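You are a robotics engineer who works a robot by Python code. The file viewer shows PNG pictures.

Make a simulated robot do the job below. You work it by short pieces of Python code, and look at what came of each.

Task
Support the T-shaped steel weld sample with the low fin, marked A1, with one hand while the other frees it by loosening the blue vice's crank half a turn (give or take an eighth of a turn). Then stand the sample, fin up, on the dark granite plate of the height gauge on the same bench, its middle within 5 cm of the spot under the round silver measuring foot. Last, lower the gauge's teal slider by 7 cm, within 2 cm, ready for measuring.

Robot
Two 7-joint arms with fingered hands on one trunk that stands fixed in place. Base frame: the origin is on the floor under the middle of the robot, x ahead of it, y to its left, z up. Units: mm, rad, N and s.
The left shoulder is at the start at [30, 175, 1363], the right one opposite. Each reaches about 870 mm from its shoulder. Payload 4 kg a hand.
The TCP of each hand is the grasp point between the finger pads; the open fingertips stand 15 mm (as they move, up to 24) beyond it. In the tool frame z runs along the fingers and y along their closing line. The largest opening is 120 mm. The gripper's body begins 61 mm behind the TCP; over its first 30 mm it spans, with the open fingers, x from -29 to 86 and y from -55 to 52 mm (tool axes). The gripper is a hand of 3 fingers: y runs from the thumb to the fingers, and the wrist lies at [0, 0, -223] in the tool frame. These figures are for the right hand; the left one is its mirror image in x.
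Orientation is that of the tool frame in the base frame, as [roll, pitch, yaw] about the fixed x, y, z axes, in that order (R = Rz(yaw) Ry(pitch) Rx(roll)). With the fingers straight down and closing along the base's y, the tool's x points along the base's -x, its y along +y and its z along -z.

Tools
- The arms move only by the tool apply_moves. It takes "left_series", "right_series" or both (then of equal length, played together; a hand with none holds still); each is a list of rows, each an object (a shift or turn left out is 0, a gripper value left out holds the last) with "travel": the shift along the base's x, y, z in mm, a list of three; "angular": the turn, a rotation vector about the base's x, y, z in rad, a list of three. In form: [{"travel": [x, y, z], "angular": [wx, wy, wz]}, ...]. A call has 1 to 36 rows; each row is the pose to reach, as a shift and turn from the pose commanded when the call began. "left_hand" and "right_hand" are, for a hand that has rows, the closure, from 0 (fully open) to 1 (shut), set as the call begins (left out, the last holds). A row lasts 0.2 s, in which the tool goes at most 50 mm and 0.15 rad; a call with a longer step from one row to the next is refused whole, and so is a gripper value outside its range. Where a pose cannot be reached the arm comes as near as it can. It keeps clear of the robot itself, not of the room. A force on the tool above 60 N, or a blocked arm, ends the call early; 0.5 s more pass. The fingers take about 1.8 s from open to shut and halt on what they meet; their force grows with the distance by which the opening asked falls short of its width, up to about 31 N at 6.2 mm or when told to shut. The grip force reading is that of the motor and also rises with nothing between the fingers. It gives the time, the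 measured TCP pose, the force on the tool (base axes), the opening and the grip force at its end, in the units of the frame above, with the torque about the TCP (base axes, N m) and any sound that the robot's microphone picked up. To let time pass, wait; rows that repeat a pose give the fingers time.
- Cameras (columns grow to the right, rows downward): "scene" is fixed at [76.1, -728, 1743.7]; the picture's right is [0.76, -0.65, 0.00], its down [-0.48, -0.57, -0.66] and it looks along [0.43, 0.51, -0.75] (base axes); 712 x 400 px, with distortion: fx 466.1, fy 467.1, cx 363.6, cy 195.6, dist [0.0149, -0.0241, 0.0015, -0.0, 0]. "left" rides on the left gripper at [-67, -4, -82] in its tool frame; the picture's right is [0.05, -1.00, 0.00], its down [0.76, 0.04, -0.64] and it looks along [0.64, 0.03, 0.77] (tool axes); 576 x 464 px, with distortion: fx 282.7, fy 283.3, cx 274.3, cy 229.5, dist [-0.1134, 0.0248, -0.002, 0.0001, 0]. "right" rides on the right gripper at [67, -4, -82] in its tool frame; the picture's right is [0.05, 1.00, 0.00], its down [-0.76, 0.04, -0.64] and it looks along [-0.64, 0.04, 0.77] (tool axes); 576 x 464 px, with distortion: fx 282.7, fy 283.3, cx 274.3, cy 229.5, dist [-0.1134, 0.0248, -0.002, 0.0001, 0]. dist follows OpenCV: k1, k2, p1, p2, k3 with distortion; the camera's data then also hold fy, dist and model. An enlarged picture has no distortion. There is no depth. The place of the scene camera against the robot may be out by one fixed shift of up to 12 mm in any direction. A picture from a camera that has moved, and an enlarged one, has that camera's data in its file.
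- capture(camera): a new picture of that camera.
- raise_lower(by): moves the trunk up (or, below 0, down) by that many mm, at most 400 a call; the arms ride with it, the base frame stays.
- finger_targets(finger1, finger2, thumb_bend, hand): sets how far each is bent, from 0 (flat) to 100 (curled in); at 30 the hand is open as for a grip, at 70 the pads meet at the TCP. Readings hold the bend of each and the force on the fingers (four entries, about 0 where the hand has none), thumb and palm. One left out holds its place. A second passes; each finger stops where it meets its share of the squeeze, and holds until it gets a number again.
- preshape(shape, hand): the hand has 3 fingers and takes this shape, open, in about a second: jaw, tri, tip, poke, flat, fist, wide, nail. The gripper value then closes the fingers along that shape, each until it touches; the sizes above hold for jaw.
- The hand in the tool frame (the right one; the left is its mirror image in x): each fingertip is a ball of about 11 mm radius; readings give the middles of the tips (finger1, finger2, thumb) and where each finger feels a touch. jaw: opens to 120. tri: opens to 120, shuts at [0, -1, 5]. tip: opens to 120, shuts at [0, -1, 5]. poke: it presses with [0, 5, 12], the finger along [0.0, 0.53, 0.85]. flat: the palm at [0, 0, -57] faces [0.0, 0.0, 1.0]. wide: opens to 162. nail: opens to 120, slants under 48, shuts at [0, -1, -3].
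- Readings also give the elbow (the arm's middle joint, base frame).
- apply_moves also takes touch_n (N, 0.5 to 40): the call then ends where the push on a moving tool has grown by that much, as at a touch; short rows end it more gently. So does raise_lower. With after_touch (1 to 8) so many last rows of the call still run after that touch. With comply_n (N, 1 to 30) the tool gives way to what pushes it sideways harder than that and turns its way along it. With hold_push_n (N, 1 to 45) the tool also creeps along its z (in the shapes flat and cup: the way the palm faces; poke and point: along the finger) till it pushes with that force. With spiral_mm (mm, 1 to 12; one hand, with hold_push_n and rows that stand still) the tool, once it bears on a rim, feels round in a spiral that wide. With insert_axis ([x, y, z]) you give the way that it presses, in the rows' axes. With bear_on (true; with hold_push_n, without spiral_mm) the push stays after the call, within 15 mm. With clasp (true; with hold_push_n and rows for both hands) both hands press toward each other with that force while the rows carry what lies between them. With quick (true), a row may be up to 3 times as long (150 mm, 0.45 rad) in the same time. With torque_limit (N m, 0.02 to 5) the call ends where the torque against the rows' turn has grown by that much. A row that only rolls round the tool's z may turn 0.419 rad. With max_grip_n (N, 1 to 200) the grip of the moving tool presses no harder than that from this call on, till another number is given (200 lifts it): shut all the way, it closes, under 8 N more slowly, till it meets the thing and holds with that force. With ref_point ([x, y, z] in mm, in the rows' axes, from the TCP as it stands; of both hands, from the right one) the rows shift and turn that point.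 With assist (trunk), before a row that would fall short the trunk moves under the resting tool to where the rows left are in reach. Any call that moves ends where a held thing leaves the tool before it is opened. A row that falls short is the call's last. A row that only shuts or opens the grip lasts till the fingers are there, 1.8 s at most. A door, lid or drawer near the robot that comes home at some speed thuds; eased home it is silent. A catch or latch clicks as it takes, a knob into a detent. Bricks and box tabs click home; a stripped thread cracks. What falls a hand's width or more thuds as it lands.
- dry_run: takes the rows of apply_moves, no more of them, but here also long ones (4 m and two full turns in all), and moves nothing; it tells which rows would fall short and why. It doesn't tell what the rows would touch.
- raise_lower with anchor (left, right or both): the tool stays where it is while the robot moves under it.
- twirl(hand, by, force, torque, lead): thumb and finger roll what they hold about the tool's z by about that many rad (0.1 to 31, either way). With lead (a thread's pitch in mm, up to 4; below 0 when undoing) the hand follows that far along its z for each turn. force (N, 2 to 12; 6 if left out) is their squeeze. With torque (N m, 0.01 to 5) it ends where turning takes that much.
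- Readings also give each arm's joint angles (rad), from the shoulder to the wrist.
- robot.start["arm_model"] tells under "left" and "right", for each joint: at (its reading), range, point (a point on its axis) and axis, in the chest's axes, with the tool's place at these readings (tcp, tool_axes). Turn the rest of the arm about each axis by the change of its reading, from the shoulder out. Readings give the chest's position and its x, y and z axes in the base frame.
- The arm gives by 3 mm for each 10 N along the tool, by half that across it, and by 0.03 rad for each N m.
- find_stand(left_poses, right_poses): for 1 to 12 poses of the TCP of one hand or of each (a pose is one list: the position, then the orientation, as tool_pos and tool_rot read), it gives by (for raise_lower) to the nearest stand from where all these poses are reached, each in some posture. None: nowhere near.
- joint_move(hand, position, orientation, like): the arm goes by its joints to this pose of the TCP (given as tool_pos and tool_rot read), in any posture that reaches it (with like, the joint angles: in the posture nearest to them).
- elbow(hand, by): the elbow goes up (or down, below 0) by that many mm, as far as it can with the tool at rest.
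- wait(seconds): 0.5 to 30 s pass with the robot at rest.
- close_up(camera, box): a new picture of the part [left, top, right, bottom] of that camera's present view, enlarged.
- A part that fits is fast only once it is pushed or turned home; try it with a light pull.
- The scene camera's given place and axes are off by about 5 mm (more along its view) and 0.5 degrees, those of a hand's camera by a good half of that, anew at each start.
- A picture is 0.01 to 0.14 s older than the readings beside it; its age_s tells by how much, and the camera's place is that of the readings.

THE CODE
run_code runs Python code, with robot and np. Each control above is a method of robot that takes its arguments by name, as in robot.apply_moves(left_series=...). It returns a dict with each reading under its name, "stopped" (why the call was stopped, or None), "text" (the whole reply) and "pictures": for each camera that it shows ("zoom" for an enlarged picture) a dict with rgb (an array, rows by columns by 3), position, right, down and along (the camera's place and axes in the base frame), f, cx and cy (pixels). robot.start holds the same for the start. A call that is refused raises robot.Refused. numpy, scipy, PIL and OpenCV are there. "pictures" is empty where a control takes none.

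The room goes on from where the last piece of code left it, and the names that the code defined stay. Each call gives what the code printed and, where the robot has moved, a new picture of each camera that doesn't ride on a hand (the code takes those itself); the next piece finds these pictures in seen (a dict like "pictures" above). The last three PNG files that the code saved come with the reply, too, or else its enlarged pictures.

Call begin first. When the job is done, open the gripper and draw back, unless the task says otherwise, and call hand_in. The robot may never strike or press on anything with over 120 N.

Request:
begin()

```text
The code runs in /workdir/runs/start0.
t: 0.0
left_tool_pos: [309.0, -20.6, 1350.7]
left_tool_rot: [3.141, 0.001, -3.141]
left_ft_force: [0.1, 1.1, 0.1]
left_wrist_torque: [-0.03, 0.0, 0.01]
left_opening: 119.8
left_finger_force: 0.0
left_shape: jaw
left_bend: [30.0, 30.0, 30.0]
left_finger forces: [0.0, 0.0, 0.1, 0.0, 0.0, 0.1]
left_fingertips: [[-14.6, 70.4, 4.9], [15.0, 70.7, 5.2], [-0.4, -72.2, 2.8]]
left_joint angles: [-0.904, 0.284, -0.188, 2.028, -0.237, 1.08, 2.428]
left_elbow: [112.9, 189.2, 1687.6]
right_tool_pos: [152.0, -542.7, 1286.7]
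right_tool_rot: [-3.141, 0.0, 3.141]
right_ft_force: [0.6, -0.1, -0.8]
right_wrist_torque: [0.0, 0.02, 0.01]
right_opening: 119.8
right_finger_force: 0.1
right_shape: jaw
right_bend: [30.0, 30.0, 30.0]
right_finger forces: [0.1, 0.1, 0.0, 0.0, 0.1, 0.0]
right_fingertips: [[15.1, 69.9, 4.4], [-14.4, 69.5, 5.6], [0.1, -71.7, 3.2]]
right_joint angles: [-0.241, -0.229, -1.243, 1.97, -0.48, 0.986, -2.381]
right_elbow: [-23.9, -332.5, 1651.3]
trunk travel left (down, up): [-425.0, 115.0]
chest position: [-0.3, -0.6, 1363.2]
chest axes: [[1.0, 0.0, -0.0002], [0.0, 1.0, 0.0], [0.0002, 0.0, 1.0]]
at 0 s; pictures: scene
```

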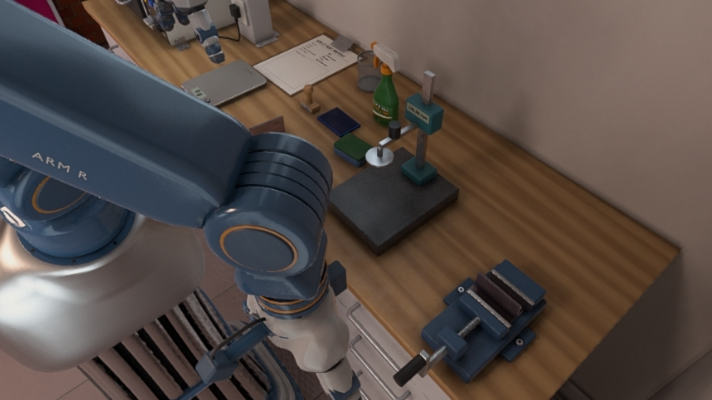

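```python
from PIL import Image
import json
def save(p,name):
    Image.fromarray(np.asarray(p['rgb']).astype(np.uint8)).save(name)
print({k:v for k,v in robot.start.items() if k not in('pictures','text')})
for c in ['left','right']:
    r=robot.capture(camera=c); p=r['pictures'][c]; save(p,c+'.png'); print({k:v for k,v in p.items() if k!='rgb'})
r=robot.close_up(camera='scene',box=[380,240,580,400]); p=r['pictures']['zoom']; save(p,'z.png'); print({k:v for k,v in p.items() if k!='rgb'}, p['rgb'].shape)
```

```text
{'stopped': None, 't': 0.0, 'left_tool_pos': [309.0, -20.6, 1350.7], 'left_tool_rot': [3.141, 0.001, -3.141], 'left_ft_force': [0.1, 1.1, 0.1], 'left_wrist_torque': [-0.03, 0.0, 0.01], 'left_opening': 119.8, 'left_finger_force': 0.0, 'left_shape': 'jaw', 'left_bend': [30.0, 30.0, 30.0], 'left_finger forces': [0.0, 0.0, 0.1, 0.0, 0.0, 0.1], 'left_fingertips': [[-14.6, 70.4, 4.9], [15.0, 70.7, 5.2], [-0.4, -72.2, 2.8]], 'left_joint angles': [-0.904, 0.284, -0.188, 2.028, -0.237, 1.08, 2.428], 'left_elbow': [112.9, 189.2, 1687.6], 'right_tool_pos': [152.0, -542.7, 1286.7], 'right_tool_rot': [-3.141, 0.0, 3.141], 'right_ft_force': [0.6, -0.1, -0.8], 'right_wrist_torque': [0.0, 0.02, 0.01], 'right_opening': 119.8, 'right_finger_force': 0.1, 'right_shape': 'jaw', 'right_bend': [30.0, 30.0, 30.0], 'right_finger forces': [0.1, 0.1, 0.0, 0.0, 0.1, 0.0], 'right_fingertips': [[15.1, 69.9, 4.4], [-14.4, 69.5, 5.6], [0.1, -71.7, 3.2]], 'right_joint angles': [-0.241, -0.229, -1.243, 1.97, -0.48, 0.986, -2.381], 'right_elbow': [-23.9, -332.5, 1651.3], 'trunk travel left (down, up)': [-425.0, 115.0], 'chest position': [-0.3, -0.6, 1363.2], 'chest axes': [[1.0, 0.0, -0.0002], [0.0, 1.0, 0.0], [0.0002, 0.0, 1.0]], 'arm_model': {'left': {'at': [-0.90443, 0.28519, -0.1878, 2.02772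, -0.23702, 1.07966, 2.42688], 'range': [[-2.25147, 2.25147], [-1.46608, 2.05949], [-2.56563, 2.56563], [0.03491, 2.56563], [-2.86234, 2.86234], [-2.00713, 2.00713], [-3.00197, 3.00197]], 'point': [[29.8, 120.2, -150.1], [29.8, 175.1, 0.2], [47.1, 187.2, 97.8], [113.9, 190.9, 323.8], [187.9, 118.5, 308.3], [308.6, -20.7, 209.8], [308.6, -20.7, 139.8]], 'axis': [[-0.0002, 0.3429, 0.9394], [0.7862, 0.5806, -0.2118], [-0.1738, -0.1213, -0.9773], [0.6616, 0.7207, -0.2071], [-0.578, 0.666, 0.4716], [0.7553, 0.6554, 0.0], [-0.0001, 0.0001, 1.0]], 'slides': [False, False, False, False, False, False, False], 'tcp': [308.6, -20.7, -12.8], 'tool_axes': [[-1.0, 0.0, -0.0001], [0.0, 1.0, -0.0001], [0.0001, -0.0001, -1.0]]}, 'right': {'at': [-0.24016, -0.22881, -1.24267, 1.97135, -0.47944, 0.98541, -2.3815], 'range': [[-2.25147, 2.25147], [-1.46608, 2.05949], [-2.56563, 2.56563], [0.03491, 2.56563], [-2.86234, 2.86234], [-2.00713, 2.00713], [-3.00197, 3.00197]], 'point': [[29.8, -120.1, -150.1], [29.8, -175.0, 0.2], [7.7, -213.4, 89.7], [-24.5, -332.4, 290.6], [32.0, -416.0, 262.8], [152.0, -542.2, 147.3], [151.9, -542.2, 77.3]], 'axis': [[0.0002, 0.3429, -0.9394], [-0.2379, 0.9124, 0.333], [-0.2205, -0.3846, 0.8964], [0.8188, 0.4264, 0.3844], [0.5741, -0.6039, -0.5529], [0.7248, 0.689, 0.0], [-0.0003, 0.0003, -1.0]], 'slides': [False, False, False, False, False, False, False], 'tcp': [151.9, -542.1, -75.3], 'tool_axes': [[-1.0, 0.0, 0.0003], [0.0, 1.0, 0.0003], [-0.0003, 0.0003, -1.0]]}}}
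{'position': array([ 376.5,  -24.8, 1433. ]), 'right': array([-0.0537, -0.9985, -0.0014]), 'down': array([-0.7637,  0.0401,  0.6443]), 'along': array([-0.6433,  0.0356, -0.7648]), 'f': 282.7, 'cx': 274.3, 'cy': 229.5, 'fy': 283.3, 'dist': array([-1.134e-01,  2.480e-02, -2.000e-03,  1.000e-04,  0.000e+00]), 'model': 'radial', 'age_s': 0.096}
{'position': array([  84.1, -546.3, 1369.5]), 'right': array([-0.055 ,  0.9984, -0.    ]), 'down': array([0.7651, 0.0421, 0.6426]), 'along': array([ 0.6416,  0.0354, -0.7663]), 'f': 282.7, 'cx': 274.3, 'cy': 229.5, 'fy': 283.3, 'dist': array([-1.134e-01,  2.480e-02, -2.000e-03,  1.000e-04,  0.000e+00]), 'model': 'radial', 'age_s': 0.099}
{'position': array([  76.1, -728. , 1743.7]), 'right': array([ 0.763 , -0.6464,  0.    ]), 'down': array([-0.484 , -0.5713, -0.6629]), 'along': array([ 0.4285,  0.5058, -0.7487]), 'f': 1164.5, 'cx': 65.8, 'cy': -110.0, 'age_s': 0.112} (398, 712, 3)
at 0 s; pictures: left.png, right.png, z.png
```

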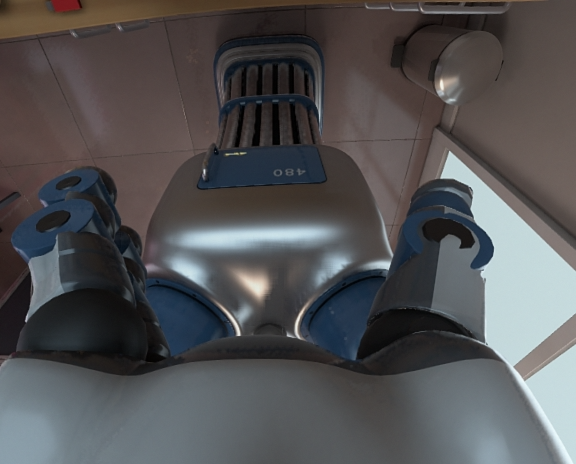

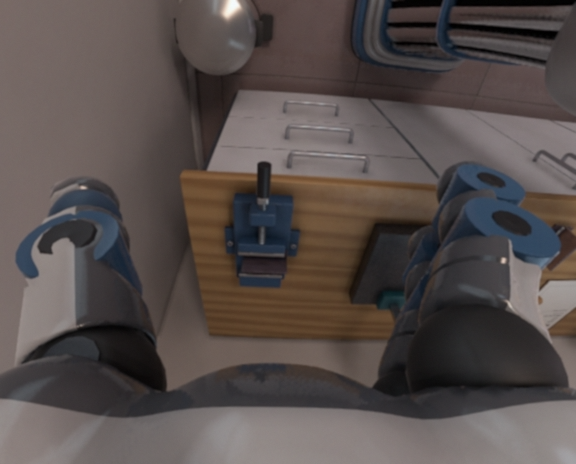

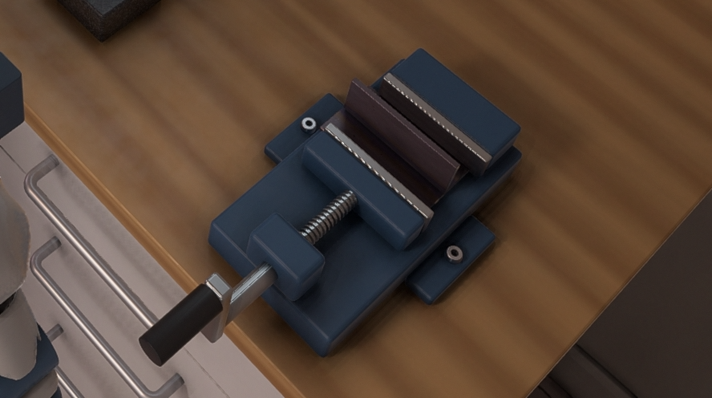

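```python
P={}
def cam(p): return {k:v for k,v in p.items() if k!='rgb'}
def zoom(c,box,name):
    r=robot.close_up(camera=c,box=box); p=r['pictures']['zoom']; save(p,name+'.png'); P[name]=p; print(name,cam(p),p['rgb'].shape); return p
def cap(c,name):
    r=robot.capture(camera=c); p=r['pictures'][c]; save(p,name+'.png'); P[name]=p; print(name,cam(p)); return p
zoom('scene',[310,55,490,265],'s_g')
zoom('scene',[385,250,555,395],'s_v')
zoom('right',[200,150,330,300],'r_v')
```

```text
s_g {'position': array([  76.1, -728. , 1743.7]), 'right': array([ 0.763 , -0.6464,  0.    ]), 'down': array([-0.484 , -0.5713, -0.6629]), 'along': array([ 0.4285,  0.5058, -0.7487]), 'f': 884.9, 'cx': 286.9, 'cy': 266.3, 'age_s': 0.112} (398, 712, 3)
s_v {'position': array([  76.1, -728. , 1743.7]), 'right': array([ 0.763 , -0.6464,  0.    ]), 'down': array([-0.484 , -0.5713, -0.6629]), 'along': array([ 0.4285,  0.5058, -0.7487]), 'f': 1285.5, 'cx': 63.2, 'cy': -149.1, 'age_s': 0.112} (398, 712, 3)
r_v {'position': array([  84.1, -546.3, 1369.5]), 'right': array([-0.055 ,  0.9984, -0.    ]), 'down': array([0.7651, 0.0421, 0.6426]), 'along': array([ 0.6416,  0.0354, -0.7663]), 'f': 856.9, 'cx': 316.8, 'cy': 243.9, 'age_s': 0.099} (461, 576, 3)
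at 0 s; pictures: s_g.png, s_v.png, r_v.png
```

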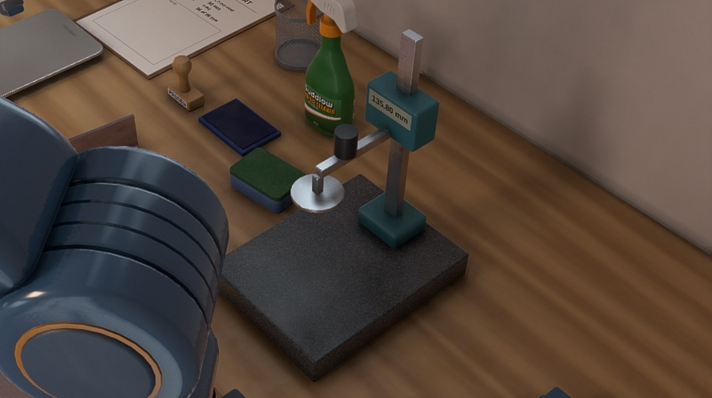

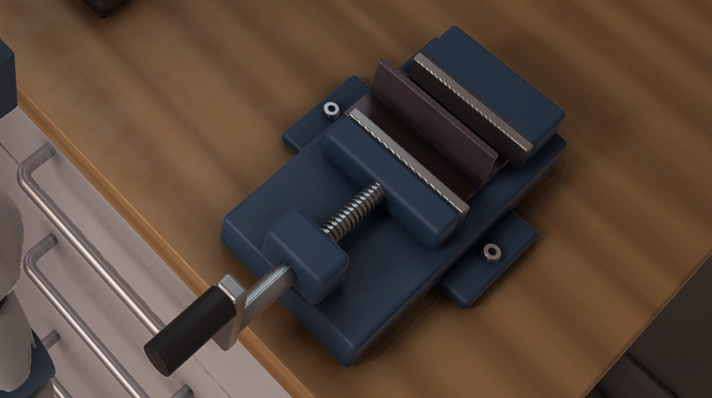

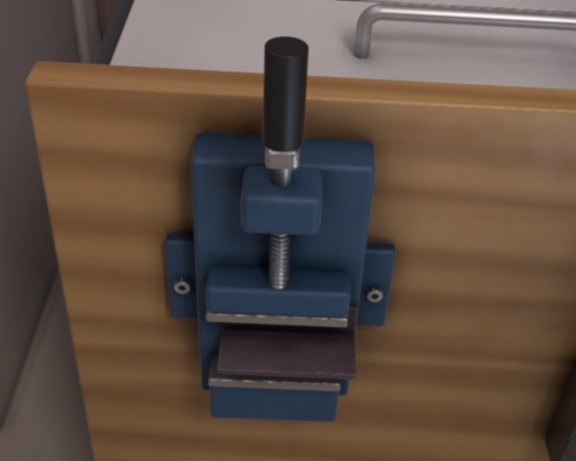

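```python
import cv2
def ray(p,u,v):
    f=p['f']; fy=p.get('fy',f)
    if 'dist' in p and p['dist'] is not None:
        K=np.array([[f,0,p['cx']],[0,fy,p['cy']],[0,0,1.]])
        x,y=cv2.undistortPoints(np.array([[[u,v]]],float),K,np.array(p['dist'],float))[0,0]
    else: x=(u-p['cx'])/f; y=(v-p['cy'])/fy
    d=np.array(p['along'])+x*np.array(p['right'])+y*np.array(p['down'])
    return np.array(p['position'],float), d/np.linalg.norm(d)
def tri(*obs):
    A=np.zeros((3,3)); b=np.zeros(3); R=[]
    for n,u,v in obs:
        o,d=ray(P[n],u,v); M=np.eye(3)-np.outer(d,d); A+=M; b+=M@o; R.append((o,M))
    x=np.linalg.solve(A,b)
    return np.round(x,1), [round(float(np.linalg.norm(M@(x-o))),1) for o,M in R]
def onz(n,u,v,z):
    o,d=ray(P[n],u,v); return np.round(o+d*(z-o[2])/d[2],1)
def proj(n,X):
    p=P[n]; d=np.array(X,float)-p['position']; 
    c=np.array([d@p['right'],d@p['down'],d@p['along']])
    if 'dist' in p:
        K=np.array([[p['f'],0,p['cx']],[0,p['fy'],p['cy']],[0,0,1.]])
        return np.round(cv2.projectPoints(c[None],np.zeros(3),np.zeros(3),K,np.array(p['dist'],float))[0][0,0],1)
    return np.round([p['cx']+p['f']*c[0]/c[2],p['cy']+p['f']*c[1]/c[2]],1)
print('bolt R',tri(('s_v',491,252),('r_v',181,287)))
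print('bolt L',tri(('s_v',331,108),('r_v',375,296)))
print('fin R',tri(('s_v',497,155),('r_v',218,373)))
print('fin L',tri(('s_v',381,58),('r_v',355,376)))
print('handle end',tri(('s_v',159,360),('r_v',286,46)))
print('crank top',tri(('s_v',231,284),('r_v',283,158)))
print('screw in',tri(('s_v',378,190),('r_v',279,284)))
print('mov jaw R',tri(('s_v',465,211),('r_v',207,318)))
print('mov jaw L',tri(('s_v',349,111),('r_v',347,322)))
print('fix jaw R',tri(('s_v',530,147),('r_v',209,382)))
print('fix jaw L',tri(('s_v',417,55),('r_v',339,386)))
```

```text
bolt R (array([ 563.4, -627.2,  862.3]), [3.7, 3.7])
bolt L (array([ 571.1, -469.9,  853.2]), [1.5, 1.5])
fin R (array([ 588.8, -592.8,  928.7]), [2.4, 2.4])
fin L (array([ 591.8, -486.6,  923.5]), [2.1, 2.1])
handle end (array([ 304.7, -548.3,  944.7]), [4.4, 4.4])
crank top (array([ 367. , -547.2,  960.5]), [4.4, 4.4])
screw in (array([ 522.1, -549.1,  896.8]), [1.8, 1.8])
mov jaw R (array([ 548.3, -601.9,  910.2]), [2.5, 2.5])
mov jaw L (array([ 549.2, -496.1,  906.8]), [1.8, 1.8])
fix jaw R (array([ 624. , -601.7,  908.6]), [3.4, 3.4])
fix jaw L (array([ 627.9, -496.4,  903.1]), [1.9, 1.9])
at 0 s; pictures: none, as the robot has not moved
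```

```python
from scipy.spatial.transform import Rotation as Rot
S=dict(robot.start)
def upd(r):
    for k,v in r.items():
        if k not in('pictures',): S[k]=v
    return r
def pose(h): return np.array(S[h+'_tool_pos'],float), Rot.from_euler('xyz',S[h+'_tool_rot'])
def show(h,r=None):
    print(h,'stopped:',S.get('stopped'),'t',S['t'],{k[len(h)+1:]:S[k] for k in S if k.startswith(h+'_') and k[len(h)+1:] in('tool_pos','tool_rot','ft_force','wrist_torque','opening','finger_force','elbow','joint angles')},'chest',S.get('chest position'))
def rows_to(h,p,R=None,step=40,astep=0.12,n=None):
    p0,R0=pose(h); d=np.array(p,float)-p0
    w=np.zeros(3) if R is None else (R*R0.inv()).as_rotvec()
    if n is None: n=int(max(1,np.ceil(np.linalg.norm(d)/step),np.ceil(np.linalg.norm(w)/astep)))
    return [{'travel':(d*(i/n)).tolist(),'angular':(w*(i/n)).tolist()} for i in range(1,n+1)]
def go(h,p,R=None,step=40,astep=0.12,quiet=False,**kw):
    rows=rows_to(h,p,R,step,astep)
    assert len(rows)<=36,len(rows)
    r=upd(robot.apply_moves(**{h+'_series':rows},**kw))
    if not quiet: show(h)
    return r
def dry(h,p,R=None,step=40,astep=0.12):
    r=robot.dry_run(**{h+'_series':rows_to(h,p,R,step,astep)}); print(r['text']); return r
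def Rzy(z,y):
    z=np.array(z,float); z/=np.linalg.norm(z); y=np.array(y,float); y-=z*(y@z); y/=np.linalg.norm(y)
    return Rot.from_matrix(np.c_[np.cross(y,z),y,z])
def p6(p,R): return list(map(float,p))+R.as_euler('xyz').tolist()
Rdown=Rzy([0,0,-1],[0,1,0])
dry('right',[400,-545,1150],Rdown)
r=go('right',[400,-545,1150],Rdown); print(r['text'])
cap('right','r1')
zoom('right',[190,120,360,290],'r1z')
```

```text
every row is in reach
right fingertips at the last pose, as now bent (base frame): [[385.0, -474.0, 1146.0], [415.0, -474.0, 1146.0], [400.0, -616.0, 1148.0]]
right stopped: None t 2.5 {'tool_pos': [398.0, -544.3, 1150.7], 'tool_rot': [-3.141, -0.002, 3.141], 'ft_force': [-0.7, 0.7, -0.6], 'wrist_torque': [-0.01, 0.0, 0.02], 'opening': 119.8, 'finger_force': 0.1, 'joint angles': [-1.815, -0.806, -2.187, 1.47, -1.049, 1.147, -1.71], 'elbow': [120.1, -473.4, 1483.4]} chest [-1.5, 0.8, 1363.9]
t: 2.5
left_tool_pos: [308.0, -20.9, 1349.8]
left_tool_rot: [3.141, 0.001, -3.141]
left_ft_force: [0.2, -0.1, 0.0]
left_wrist_torque: [0.05, 0.0, 0.02]
left_opening: 119.8
left_finger_force: 0.1
left_shape: jaw
left_bend: [30.0, 30.0, 30.0]
left_finger forces: [0.1, 0.0, 0.0, 0.0, 0.0, 0.1]
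left_fingertips: [[-14.6, 70.4, 4.9], [15.0, 70.7, 5.2], [-0.4, -72.2, 2.8]]
left_joint angles: [-0.904, 0.286, -0.188, 2.028, -0.237, 1.079, 2.428]
left_elbow: [112.9, 189.2, 1687.6]
right_tool_pos: [398.0, -544.3, 1150.7]
right_tool_rot: [-3.141, -0.002, 3.141]
right_ft_force: [-0.7, 0.7, -0.6]
right_wrist_torque: [-0.01, 0.0, 0.02]
right_opening: 119.8
right_finger_force: 0.1
right_shape: jaw
right_bend: [30.0, 30.0, 30.0]
right_finger forces: [0.1, 0.0, 0.0, 0.0, 0.1, 0.0]
right_fingertips: [[15.1, 69.9, 4.4], [-14.4, 69.5, 5.6], [0.1, -71.7, 3.2]]
right_joint angles: [-1.815, -0.806, -2.187, 1.47, -1.049, 1.147, -1.71]
right_elbow: [120.1, -473.4, 1483.4]
right joints allow a turn about the tool's z of: [4.712, -1.396]
trunk travel left (down, up): [-425.0, 115.0]
chest position: [-1.5, 0.8, 1363.9]
chest axes: [[1.0, -0.0002, 0.0003], [0.0002, 1.0, -0.0002], [-0.0003, 0.0002, 1.0]]
r1 {'position': array([ 331.4, -549.1, 1231.4]), 'right': array([-0.0535,  0.9986,  0.0023]), 'down': array([0.7661, 0.0396, 0.6415]), 'along': array([ 0.6405,  0.0361, -0.7672]), 'f': 282.7, 'cx': 274.3, 'cy': 229.5, 'fy': 283.3, 'dist': array([-1.134e-01,  2.480e-02, -2.000e-03,  1.000e-04,  0.000e+00]), 'model': 'radial', 'age_s': 0.12}
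r1z {'position': array([ 331.4, -549.1, 1231.4]), 'right': array([-0.0535,  0.9986,  0.0023]), 'down': array([0.7661, 0.0396, 0.6415]), 'along': array([ 0.6405,  0.0361, -0.7672]), 'f': 751.2, 'cx': 286.0, 'cy': 297.4, 'age_s': 0.12} (461, 576, 3)
at 3 s; pictures: scene, r1.png, r1z.png
```

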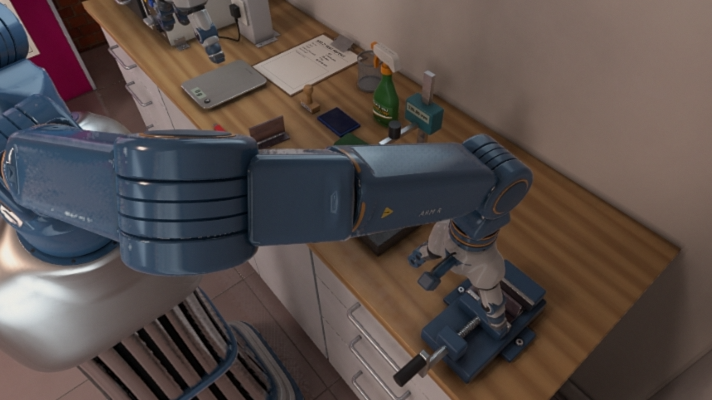

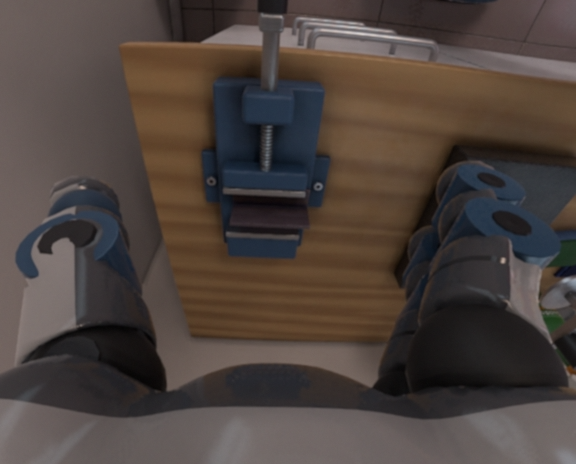

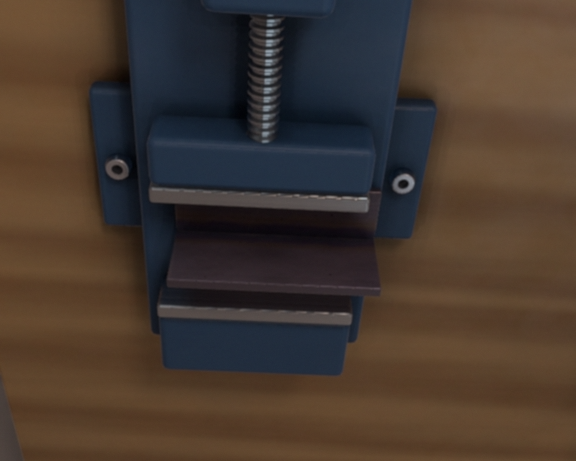

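```python
zoom('scene',[205,95,325,165],'s_o')
zoom('scene',[245,25,365,100],'s_c')
zoom('right',[200,0,340,112],'r1c')
print('bolt R',tri(('r1z',117,168),('r_v',181,287)))
print('bolt L',tri(('r1z',403,183),('r_v',375,296)))
print('fin R',tri(('r1z',166,284),('r_v',218,373)))
print('fin L',tri(('r1z',380,292),('r_v',355,376)))
print('mov R',tri(('r1z',150,194),('r_v',207,318)))
print('mov L',tri(('r1z',368,204),('r_v',347,322)))
print('fix R',tri(('r1z',159,311),('r_v',209,382)))
print('fix L',tri(('r1z',351,318),('r_v',339,386)))
```

```text
s_o {'position': array([  76.1, -728. , 1743.7]), 'right': array([ 0.763 , -0.6464,  0.    ]), 'down': array([-0.484 , -0.5713, -0.6629]), 'along': array([ 0.4285,  0.5058, -0.7487]), 'f': 2651.6, 'cx': 916.4, 'cy': 571.3, 'age_s': 0.099} (398, 712, 3)
s_c {'position': array([  76.1, -728. , 1743.7]), 'right': array([ 0.763 , -0.6464,  0.    ]), 'down': array([-0.484 , -0.5713, -0.6629]), 'along': array([ 0.4285,  0.5058, -0.7487]), 'f': 2475.8, 'cx': 667.0, 'cy': 904.3, 'age_s': 0.099} (398, 712, 3)
r1c {'position': array([ 331.4, -549.1, 1231.4]), 'right': array([-0.0535,  0.9986,  0.0023]), 'down': array([0.7661, 0.0396, 0.6415]), 'along': array([ 0.6405,  0.0361, -0.7672]), 'f': 1019.8, 'cx': 305.0, 'cy': 890.8, 'age_s': 0.12} (461, 576, 3)
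bolt R (array([ 533.3, -625. ,  890.8]), [0.1, 0.1])
bolt L (array([ 533.7, -476.5,  891.9]), [0.3, 0.3])
fin R (array([ 555.7, -592.3,  956.1]), [0.7, 0.7])
fin L (array([ 559.2, -491.4,  951.2]), [0.7, 0.7])
mov R (array([ 518. , -600.4,  938.1]), [0.1, 0.1])
mov L (array([ 520.8, -500.2,  934. ]), [0.3, 0.3])
fix R (array([ 595.6, -601.6,  930.3]), [0.0, 0.0])
fix L (array([ 594.4, -500.2,  930.9]), [0.7, 0.7])
at 3 s; pictures: s_o.png, s_c.png, r1c.png
```

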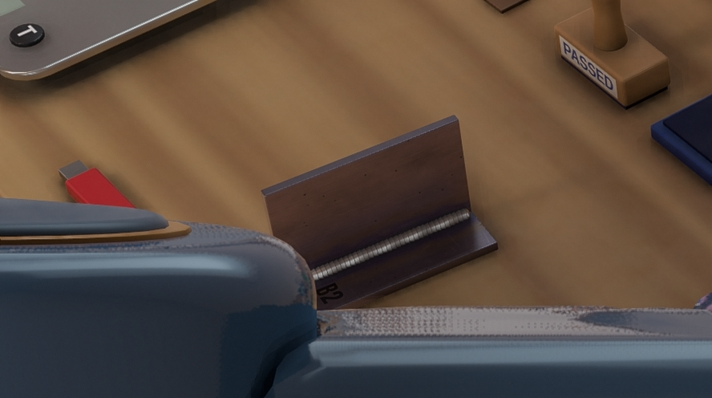

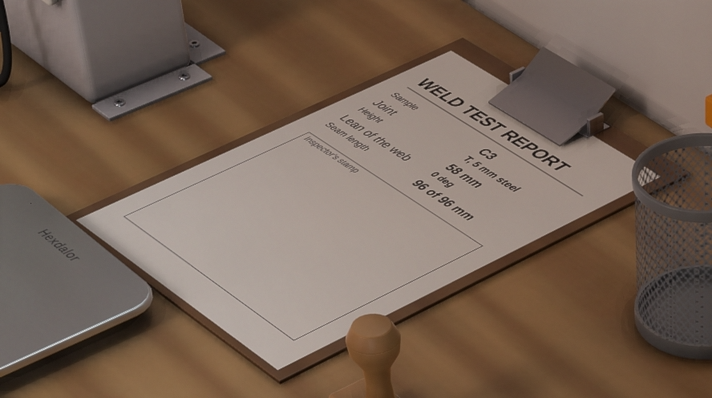

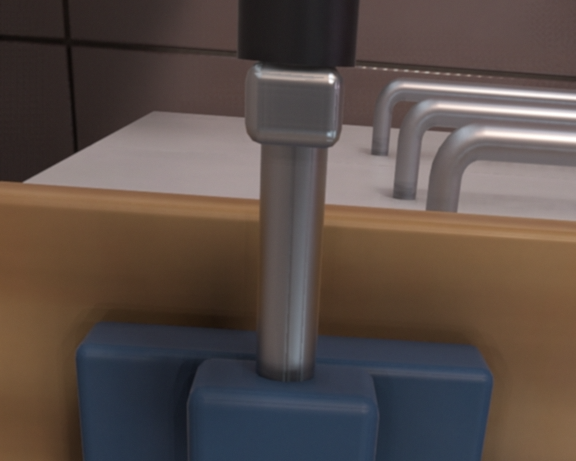

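```python
def Rz(a): return Rot.from_euler('z',a,degrees=True)
def Ry(a): return Rot.from_euler('y',a,degrees=True)
def Rx(a): return Rot.from_euler('x',a,degrees=True)
r=go('right',[290,-380,1130],Rz(-35)*Rdown)
cap('right','r2')
print(proj('r2',[570,-545,930]),proj('r2',[330,-548,950]))
```

```text
right stopped: None t 4.4 {'tool_pos': [293.7, -380.0, 1128.9], 'tool_rot': [3.138, 0.001, 2.531], 'ft_force': [-0.3, 0.3, 0.1], 'wrist_torque': [0.01, 0.01, 0.02], 'opening': 119.8, 'finger_force': 0.2, 'joint angles': [-1.684, -0.487, -2.192, 2.285, -1.197, 0.733, -0.564], 'elbow': [80.4, -429.6, 1571.8]} chest [0.3, -1.1, 1362.5]
r2 {'position': array([ 235.6, -344.9, 1211.4]), 'right': array([0.5285, 0.8489, 0.0023]), 'down': array([ 0.6483, -0.4054,  0.6445]), 'along': array([ 0.5481, -0.3391, -0.7646]), 'f': 282.7, 'cx': 274.3, 'cy': 229.5, 'fy': 283.3, 'dist': array([-1.134e-01,  2.480e-02, -2.000e-03,  1.000e-04,  0.000e+00]), 'model': 'radial', 'age_s': 0.1}
[278.  299.7] [167.5 207.7]
at 4 s; pictures: scene, r2.png
```

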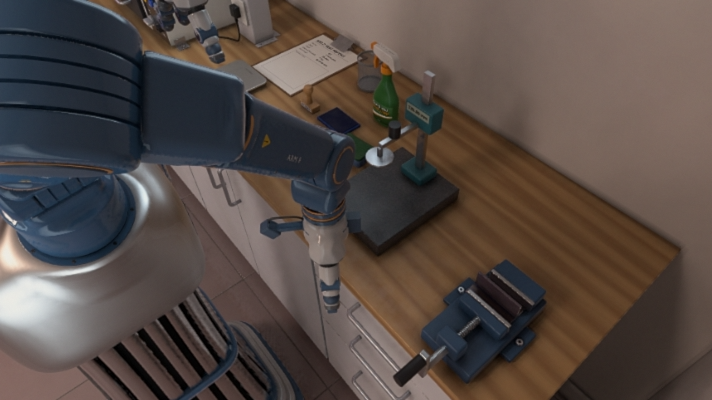

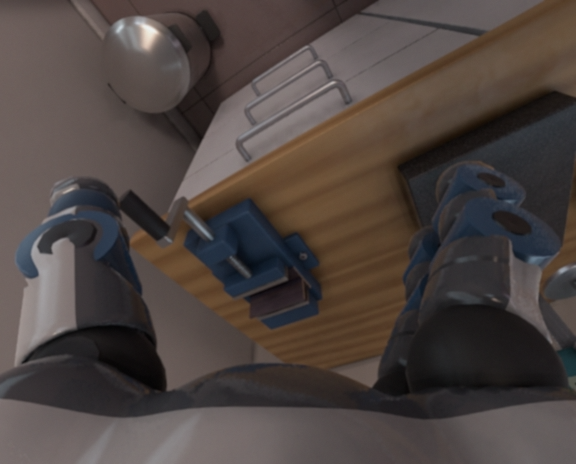

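```python
zoom('right',[110,170,250,282],'r2c')
zoom('right',[215,225,340,335],'r2v')
```

```text
r2c {'position': array([ 235.6, -344.9, 1211.4]), 'right': array([0.5285, 0.8489, 0.0023]), 'down': array([ 0.6483, -0.4054,  0.6445]), 'along': array([ 0.5481, -0.3391, -0.7646]), 'f': 1104.9, 'cx': 670.9, 'cy': 243.5, 'age_s': 0.1} (461, 576, 3)
r2v {'position': array([ 235.6, -344.9, 1211.4]), 'right': array([0.5285, 0.8489, 0.0023]), 'down': array([ 0.6483, -0.4054,  0.6445]), 'along': array([ 0.5481, -0.3391, -0.7646]), 'f': 1159.4, 'cx': 274.4, 'cy': 18.1, 'age_s': 0.1} (461, 576, 3)
at 4 s; pictures: r2c.png, r2v.png
```

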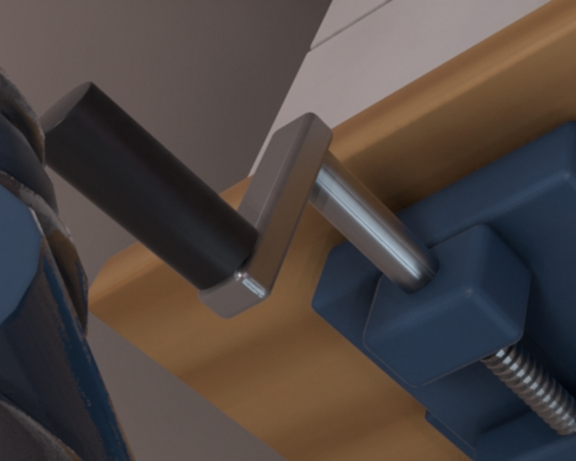

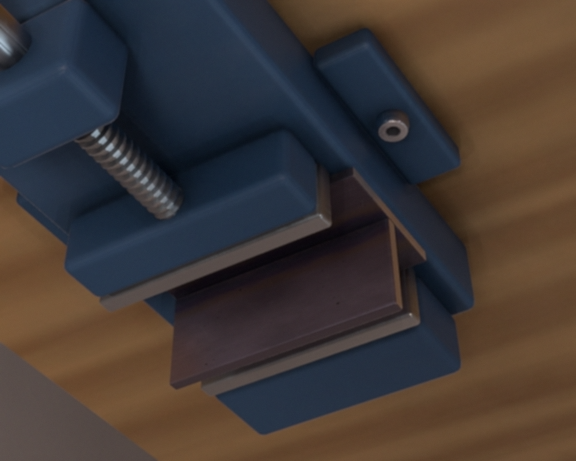

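```python
print('bolt L',tri(('r1z',403,183),('r_v',375,296),('r2v',393,127)))
print('fin R',tri(('r1z',166,284),('r_v',218,373),('r2v',173,386)))
print('fin L',tri(('r1z',380,292),('r_v',355,376),('r2v',399,308)))
print('mov R',tri(('r1z',150,194),('r_v',207,318),('r2v',104,303)))
print('mov L',tri(('r1z',368,204),('r_v',347,322),('r2v',327,221)))
print('fix R',tri(('r1z',159,311),('r_v',209,382),('r2v',206,388)))
print('fix L',tri(('r1z',351,318),('r_v',339,386),('r2v',415,319)))
print('flange near L',tri(('r1z',380,192),('r_v',357,308),('r2v',352,171)))
print('fin root L',tri(('r1z',376,238),('r2v',388,220)))
print('handle end',tri(('r_v',286,47),('r2c',66,107)))
print('crank top',tri(('r1c',294,104),('r_v',283,158),('r2c',234,298)))
print('spindle at block',tri(('r1c',286,366),('r2c',418,272)))
print('screw at jaw',tri(('r1z',262,133),('r2v',168,206)))
```

```text
bolt L (array([ 534.1, -476.4,  892.5]), [0.6, 0.9, 1.4])
fin R (array([ 557.3, -592.3,  955.3]), [1.0, 0.8, 1.2])
fin L (array([ 555.8, -491.9,  956.5]), [0.5, 2.1, 2.5])
mov R (array([ 520.2, -600.6,  936.1]), [0.8, 0.2, 0.9])
mov L (array([ 519.4, -500.3,  937.9]), [0.9, 1.9, 2.8])
fix R (array([ 592. , -600.9,  934.7]), [0.2, 1.0, 1.1])
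fix L (array([ 589.3, -500.8,  937.7]), [0.4, 2.2, 2.5])
flange near L (array([ 526.7, -491.7,  914.1]), [0.4, 0.9, 1.2])
fin root L (array([ 550.7, -490.4,  921.2]), [1.6, 1.6])
handle end (array([ 284. , -550.8,  980.1]), [0.5, 0.5])
crank top (array([ 342.1, -549.8,  994.4]), [1.4, 1.7, 2.9])
spindle at block (array([ 400.5, -549.2,  930.8]), [1.5, 1.5])
screw at jaw (array([ 490. , -549.8,  931.3]), [1.7, 1.7])
at 4 s; pictures: none, as the robot has not moved
```

```python
from scipy.optimize import least_squares
AM=robot.start['arm_model']
def fk(h,q,chest):
    m=AM[h]; R=np.eye(3); t=np.zeros(3); pts=[]
    for i in range(7):
        a=np.array(m['axis'][i]); a=a/np.linalg.norm(a); p=np.array(m['point'][i])
        pts.append(R@p+t+chest)
        Ri=Rot.from_rotvec(a*(q[i]-m['at'][i])).as_matrix()
        t=R@(p-Ri@p)+t; R=R@Ri
    return R@np.array(m['tcp'])+t+chest, R@np.array(m['tool_axes']).T, pts
print(fk('right',S['right_joint angles'],np.array(S['chest position']))[:2], pose('right')[1].as_matrix())
def ik(h,p,R,zs,q0,elb=None,w=0.02):
    lo,hi=np.array(AM[h]['range']).T; ch=np.array([0,0,zs],float); Rm=R.as_matrix()
    def f(q):
        x,M,pts=fk(h,q,ch)
        e=[x-p,200*Rot.from_matrix(M@Rm.T).as_rotvec()]
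        if elb is not None: e.append(w*(pts[3]-elb))
        else: e.append(0.1*(q-q0))
        return np.concatenate(e)
    s=least_squares(f,np.clip(q0,lo+.03,hi-.03),bounds=(lo+.02,hi-.02),max_nfev=60)
    return s.x,np.linalg.norm(s.fun[:6]),fk(h,s.x,ch)[2]
def RS(tilt,sgn):  # right hand on the fin
    t=np.radians(tilt); return Rzy([0,-np.sin(t),-np.cos(t)],[sgn,0,0])
def RL(az,pitch,sgn):
    a=np.radians(az); t=np.radians(pitch); z=np.array([np.cos(a)*np.cos(t),-np.sin(a)*np.cos(t),-np.sin(t)])
    return Rzy(z,sgn*np.cross(z,[1,0,0]))
for sg in (1,-1): print('RS',sg,np.round(RS(40,sg).as_matrix().T,2).tolist(),'RL',np.round(RL(70,25,sg).as_matrix().T,2).tolist())
for sr in (1,-1):
  for sl in (1,-1):
    lp=[p6([304,-549+50*np.sin(a),930+50*np.cos(a)],RL(70,25,sl)) for a in np.radians([0,90,180])]
    rp=[p6([556,-542,z],RS(40,sr)) for z in (945,945,1020)]
    print(sr,sl,robot.find_stand(left_poses=lp,right_poses=rp)['text'])
```

```text
(array([ 291.86722514, -380.91099449, 1130.08084924]), array([[-0.81796766,  0.57525681,  0.00291923],
       [ 0.57526161,  0.81796886,  0.00109868],
       [-0.00175581,  0.002578  , -0.99999523]])) [[-0.81930795  0.57334648  0.00287916]
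 [ 0.57335284  0.81930513  0.00237014]
 [-0.001       0.00359264 -0.99999305]]
RS 1 [[0.0, 0.77, -0.64], [1.0, 0.0, 0.0], [0.0, -0.64, -0.77]] RL [[0.95, 0.28, 0.14], [-0.0, -0.44, 0.9], [0.31, -0.85, -0.42]]
RS -1 [[0.0, -0.77, 0.64], [-1.0, 0.0, 0.0], [0.0, -0.64, -0.77]] RL [[-0.95, -0.28, -0.14], [0.0, 0.44, -0.9], [0.31, -0.85, -0.42]]
1 1 by: None
1 -1 by: None
-1 1 by: None
-1 -1 by: None
at 4 s; pictures: scene
```

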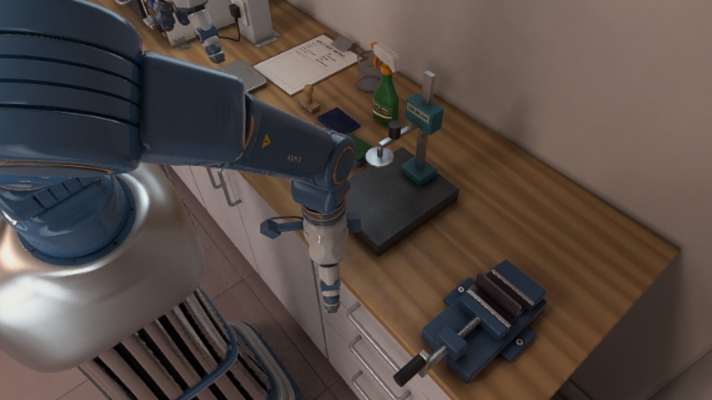

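```python
import time
t0=time.time()
for sr in (1,-1):
    for tilt in (25,40):
        print('R',sr,tilt,robot.find_stand(right_poses=[p6([556,-542,z],RS(tilt,sr)) for z in (945,1020)])['text'])
for sl in (1,-1):
  for az in (60,75,90):
    for pitch in (0,25):
        lp=[p6([304,-549+50*np.sin(a),930+50*np.cos(a)],RL(az,pitch,sl)) for a in np.radians([0,90,180])]
        print('L',sl,az,pitch,robot.find_stand(left_poses=lp)['text'])
print(time.time()-t0)
```

```text
R 1 25 by: -200.0
R 1 40 by: -200.0
R -1 25 by: -200.0
R -1 40 by: -200.0
L 1 60 0 by: None
L 1 60 25 by: None
L 1 75 0 by: None
L 1 75 25 by: None
L 1 90 0 by: None
L 1 90 25 by: None
L -1 60 0 by: None
L -1 60 25 by: None
L -1 75 0 by: None
L -1 75 25 by: None
L -1 90 0 by: None
L -1 90 25 by: None
1.2703783512115479
at 4 s; pictures: scene
```

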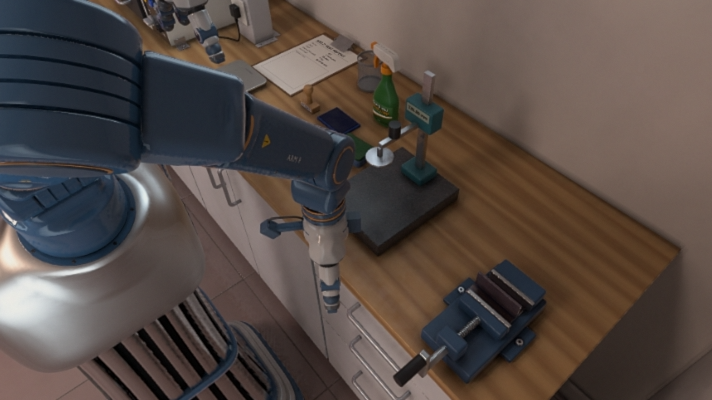

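```python
np.set_printoptions(precision=2,suppress=True,linewidth=160)
rng=np.random.default_rng(0)
def sols(h,p,R,zs,n=12):
    lo,hi=np.array(AM[h]['range']).T; out=[]
    for i in range(n):
        q,e,pts=ik(h,np.array(p,float),R,zs,rng.uniform(lo,hi),w=0)if False else ik(h,np.array(p,float),R,zs,rng.uniform(lo,hi))
        if e<2: out.append((q,pts[3]))
    return out
for zs in (1000,1100,1200):
    print('zs',zs)
    for q,e in sols('left',[304,-549,930],RL(70,20,1),zs): print(q,e.round())
```

```text
zs 1000
[ 1.56 -1.45  2.42  1.23  2.56  0.41 -2.14] [  51. -133. 1128.]
[-0.93  1.35  0.44  1.23 -2.62  0.37  1.97] [ 215.  -70. 1132.]
[-1.3   1.31 -0.2   1.23 -0.15 -0.28  0.08] [ 125. -105. 1157.]
[-0.98  1.33  0.35  1.23  0.46 -0.34 -1.02] [ 203.  -75. 1140.]
[-0.95  1.35  0.42  1.23  0.51 -0.36 -1.14] [ 212.  -72. 1134.]
[ 1.56 -1.45  2.42  1.23  2.56  0.41 -2.14] [  51. -133. 1128.]
zs 1100
[-0.74  1.66  0.74  1.17 -2.84  0.52  1.75] [ 257.  -69. 1128.]
[-0.55  1.93  1.22  1.17  0.32 -0.63 -2.01] [ 273.  -48. 1044.]
[-0.92  1.55  0.4   1.17  0.2  -0.46 -0.91] [ 221.  -91. 1170.]
[-1.08  1.5   0.12  1.17  0.08 -0.43 -0.48] [ 182. -109. 1190.]
[-1.01  1.52  0.25  1.17  0.14 -0.44 -0.68] [ 201. -100. 1183.]
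[-0.88  1.57  0.47  1.17  0.23 -0.47 -1.01] [ 229.  -86. 1163.]
[-0.66  1.75  0.92  1.17  0.32 -0.56 -1.62] [ 268.  -60. 1100.]
[-0.68  1.73  0.88  1.17 -2.82  0.55  1.57] [ 266.  -62. 1107.]
zs 1200
[-0.9   1.8   0.41  0.99 -0.   -0.49 -0.79] [ 216. -103. 1188.]
[-1.13  1.75  0.01  0.99 -0.03 -0.49 -0.27] [ 168. -130. 1211.]
[-1.64  2.03 -1.02  0.99 -0.05 -0.52  1.05] [  40. -155. 1146.]
[-0.65  1.98  0.93  0.99  0.03 -0.49 -1.49] [ 248.  -68. 1126.]
[-0.61  2.04  1.04  0.99  0.03 -0.5  -1.64] [ 249.  -61. 1109.]
at 4 s; pictures: none, as the robot has not moved
```

```python
def fs(l=None,r=None):
    kw={}
    if l is not None: kw['left_poses']=l
    if r is not None: kw['right_poses']=r
    t=robot.find_stand(**kw)['text']; return t.replace('by: ','')
for x in (304,360,420):
  for z in (980,880):
    print(x,z,[ (y,fs([p6([x,y,z],RL(65,15,1))])) for y in (-300,-400,-450,-500,-525,-550)])
```

```text
304 980 [(-300, '0.0'), (-400, '-100.0'), (-450, '-100.0'), (-500, '-100.0'), (-525, '-100.0'), (-550, 'None')]
304 880 [(-300, '-100.0'), (-400, '-200.0'), (-450, '-200.0'), (-500, '-200.0'), (-525, '-200.0'), (-550, 'None')]
360 980 [(-300, '0.0'), (-400, '-100.0'), (-450, '0.0'), (-500, 'None'), (-525, 'None'), (-550, 'None')]
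360 880 [(-300, '-100.0'), (-400, '-200.0'), (-450, '-100.0'), (-500, 'None'), (-525, 'None'), (-550, 'None')]
420 980 [(-300, '-100.0'), (-400, '-200.0'), (-450, '-200.0'), (-500, '-400.0'), (-525, '-400.0'), (-550, 'None')]
420 880 [(-300, '-200.0'), (-400, '-300.0'), (-450, '-300.0'), (-500, 'None'), (-525, 'None'), (-550, 'None')]
at 4 s; pictures: scene
```

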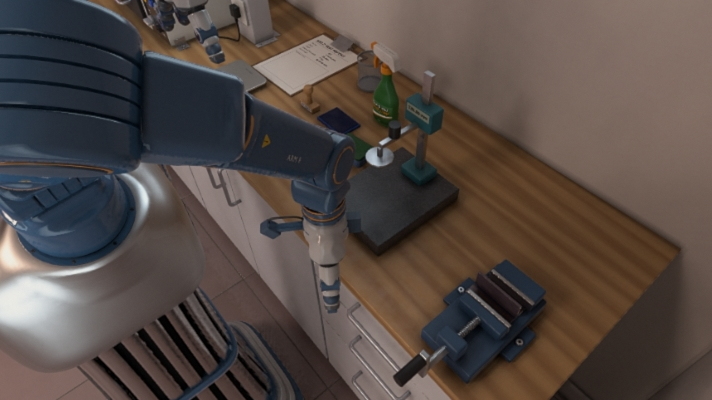

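```python
go('right',[300,-390,1180],Rz(25)*Ry(-20)*Rdown)
cap('right','g1')
zoom('right',[160,130,420,340],'g1z')
```

```text
right stopped: None t 6.8 {'tool_pos': [298.5, -390.1, 1180.7], 'tool_rot': [-3.139, 0.355, -2.708], 'ft_force': [-0.4, 0.1, -0.4], 'wrist_torque': [-0.01, 0.0, -0.03], 'opening': 119.8, 'finger_force': 0.1, 'joint angles': [-1.066, -0.576, -1.655, 2.337, -1.054, 0.588, -1.916], 'elbow': [-26.8, -436.8, 1563.3]} chest [0.8, 0.5, 1363.0]
g1 {'position': array([ 216.9, -431.7, 1235.1]), 'right': array([-0.47,  0.88, -0.02]), 'down': array([0.43, 0.25, 0.87]), 'along': array([ 0.77,  0.4 , -0.49]), 'f': 282.7, 'cx': 274.3, 'cy': 229.5, 'fy': 283.3, 'dist': array([-0.11,  0.02, -0.  ,  0.  ,  0.  ]), 'model': 'radial', 'age_s': 0.104}
g1z {'position': array([ 216.9, -431.7, 1235.1]), 'right': array([-0.47,  0.88, -0.02]), 'down': array([0.43, 0.25, 0.87]), 'along': array([ 0.77,  0.4 , -0.49]), 'f': 593.5, 'cx': 251.8, 'cy': 216.9, 'age_s': 0.104} (461, 576, 3)
at 7 s; pictures: scene, g1.png, g1z.png
```

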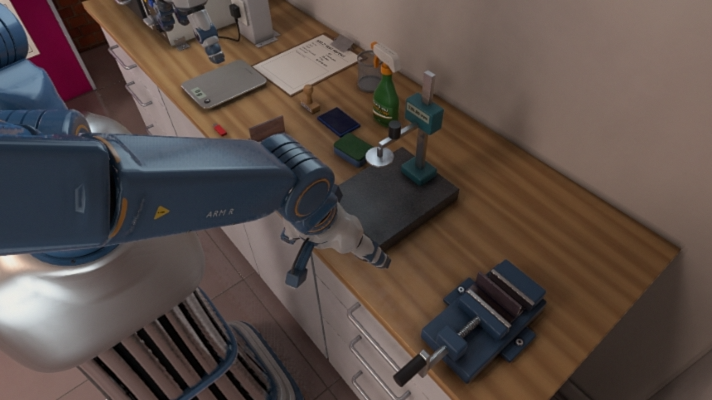

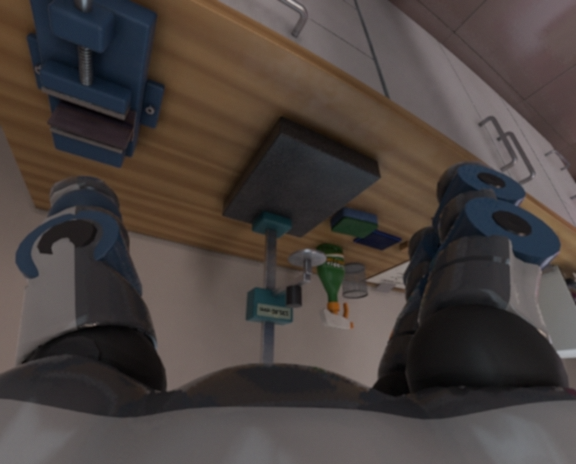

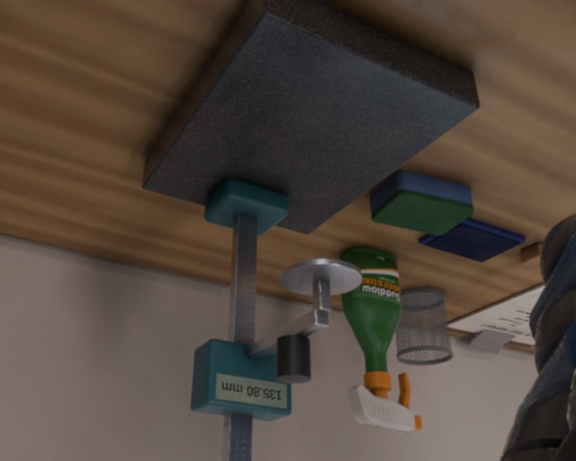

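```python
dry('right',[300,-190,1170],Rz(-10)*Ry(-20)*Rdown)
go('right',[300,-190,1170],Rz(-10)*Ry(-20)*Rdown)
cap('right','g2')
zoom('right',[140,110,420,370],'g2z')
```

```text
right hand would fall short: row 3, 4, 5, 6 (row 3: joint 4 at its end (1 is at the shoulder); short by 28.0 mm and 0.087 rad; the last pose is in reach with the trunk moved by -150.0 mm; with assist the robot looks for a place from which the rows are in reach)
right fingertips at the last pose, as now bent (base frame): [[300.0, -119.0, 1161.0], [327.0, -124.0, 1171.0], [289.0, -261.0, 1168.0]]
right stopped: None t 7.9 {'tool_pos': [299.9, -317.6, 1177.7], 'tool_rot': [-3.14, 0.348, -2.924], 'ft_force': [0.7, 0.2, -1.0], 'wrist_torque': [0.02, 0.03, -0.02], 'opening': 119.8, 'finger_force': 0.0, 'joint angles': [-1.344, -0.223, -1.892, 2.564, -1.307, 0.241, -1.204], 'elbow': [43.5, -369.8, 1635.6]} chest [0.4, 0.4, 1362.8]
g2 {'position': array([ 210.9, -339.1, 1231. ]), 'right': array([-0.26,  0.96, -0.02]), 'down': array([0.48, 0.15, 0.87]), 'along': array([ 0.84,  0.22, -0.5 ]), 'f': 282.7, 'cx': 274.3, 'cy': 229.5, 'fy': 283.3, 'dist': array([-0.11,  0.02, -0.  ,  0.  ,  0.  ]), 'model': 'radial', 'age_s': 0.123}
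g2z {'position': array([ 210.9, -339.1, 1231. ]), 'right': array([-0.26,  0.96, -0.02]), 'down': array([0.48, 0.15, 0.87]), 'along': array([ 0.84,  0.22, -0.5 ]), 'f': 474.8, 'cx': 277.3, 'cy': 209.7, 'age_s': 0.123} (461, 576, 3)
at 8 s; pictures: scene, g2.png, g2z.png
```

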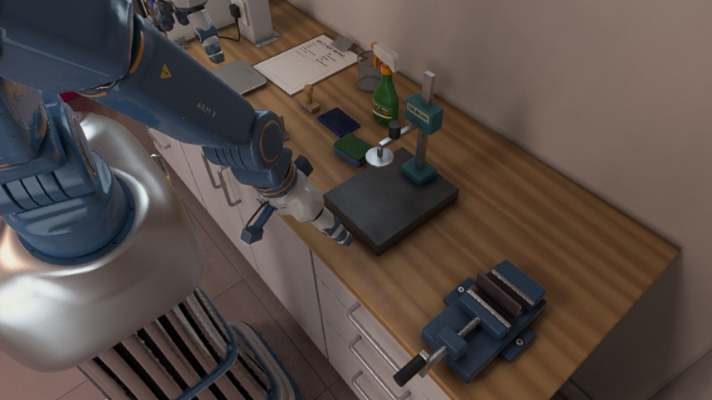

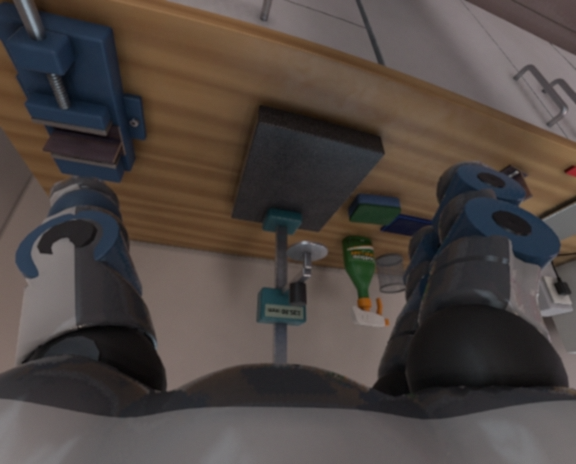

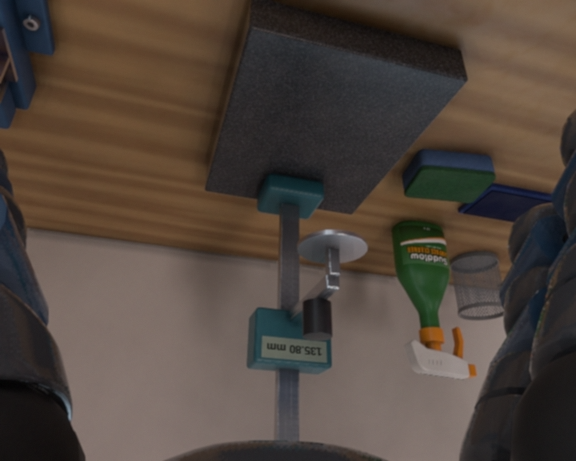

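```python
def t3(name,a,b,c):
    print(name,tri(('g1z',*a),('g2z',*b)), tri(('g1z',*a),('g2z',*b),('s_g',*c)) if c else '')
t3('plate near R',(266,13),(251,27),(314,361))
t3('plate near L',(479,105),(467,79),None)
t3('plate far R',(142,187),(206,189),(468,254))
t3('plate far L',(307,233),(352,213),(362,176))
t3('foot',(321,277),(333,247),(317,191))
t3('knob top',(294,378),(317,335),(346,131))
t3('slider front top R',(211,403),(256,361),(415,122))
t3('slider front top L',(291,413),(331,366),(367,86))
t3('slider front bot R',(212,340),(257,308),(413,152))
t3('arm end top',(322,320),(333,282),(319,170))
for n in('r1','r2','g1','g2'): pass
print('bench edge', [onz('r1',u,v,880) for u,v in[(121,45),(300,50),(500,68)]],[onz('r2',u,v,880) for u,v in[(131,244),(300,143),(500,33)]])
```

```text
plate near R (array([ 465.9, -297.2,  913.2]), [0.4, 0.4]) (array([ 485.5, -290.3,  892.7]), [3.5, 4.9, 5.7])
plate near L (array([466.7, -97.9, 911.7]), [0.4, 0.4]) 
plate far R (array([ 728.6, -297.4,  907.8]), [0.9, 0.9]) (array([ 752.7, -292.5,  894. ]), [1.3, 3.6, 3.0])
plate far L (array([727.2, -98.1, 909.3]), [0.3, 0.3]) (array([755.6, -84.8, 890.9]), [4.7, 0.3, 4.8])
foot (array([ 558.3, -197.1, 1051.8]), [0.1, 0.1]) (array([ 577.2, -187.6, 1042.2]), [2.9, 1.7, 1.4])
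knob top (array([ 591.3, -201.8, 1120.7]), [0.6, 0.6]) (array([ 613.1, -192.1, 1114.4]), [3.2, 1.8, 1.6])
slider front top R (array([ 653.1, -240.2, 1132.2]), [0.4, 0.4]) (array([ 671.3, -236.3, 1127.3]), [4.1, 0.5, 4.4])
slider front top L (array([ 659.5, -163.4, 1130. ]), [0.5, 0.5]) (array([ 676.3, -156.7, 1125.7]), [3.2, 0.1, 3.1])
slider front bot R (array([ 657.9, -240.3, 1080.1]), [0.6, 0.6]) (array([ 683.3, -232.7, 1071.4]), [3.2, 2.0, 1.4])
arm end top (array([ 554.5, -200.1, 1086.7]), [0.9, 0.9]) (array([ 575.9, -189.9, 1077.7]), [3.8, 1.7, 2.3])
bench edge [array([ 370. , -715.5,  880. ]), array([ 369.4, -518.2,  880. ]), array([ 365.1, -280.4,  880. ])] [array([ 374.5, -709.3,  880. ]), array([ 372.1, -391.8,  880. ]), array([ 372. , -152.3,  880. ])]
at 8 s; pictures: none, as the robot has not moved
```

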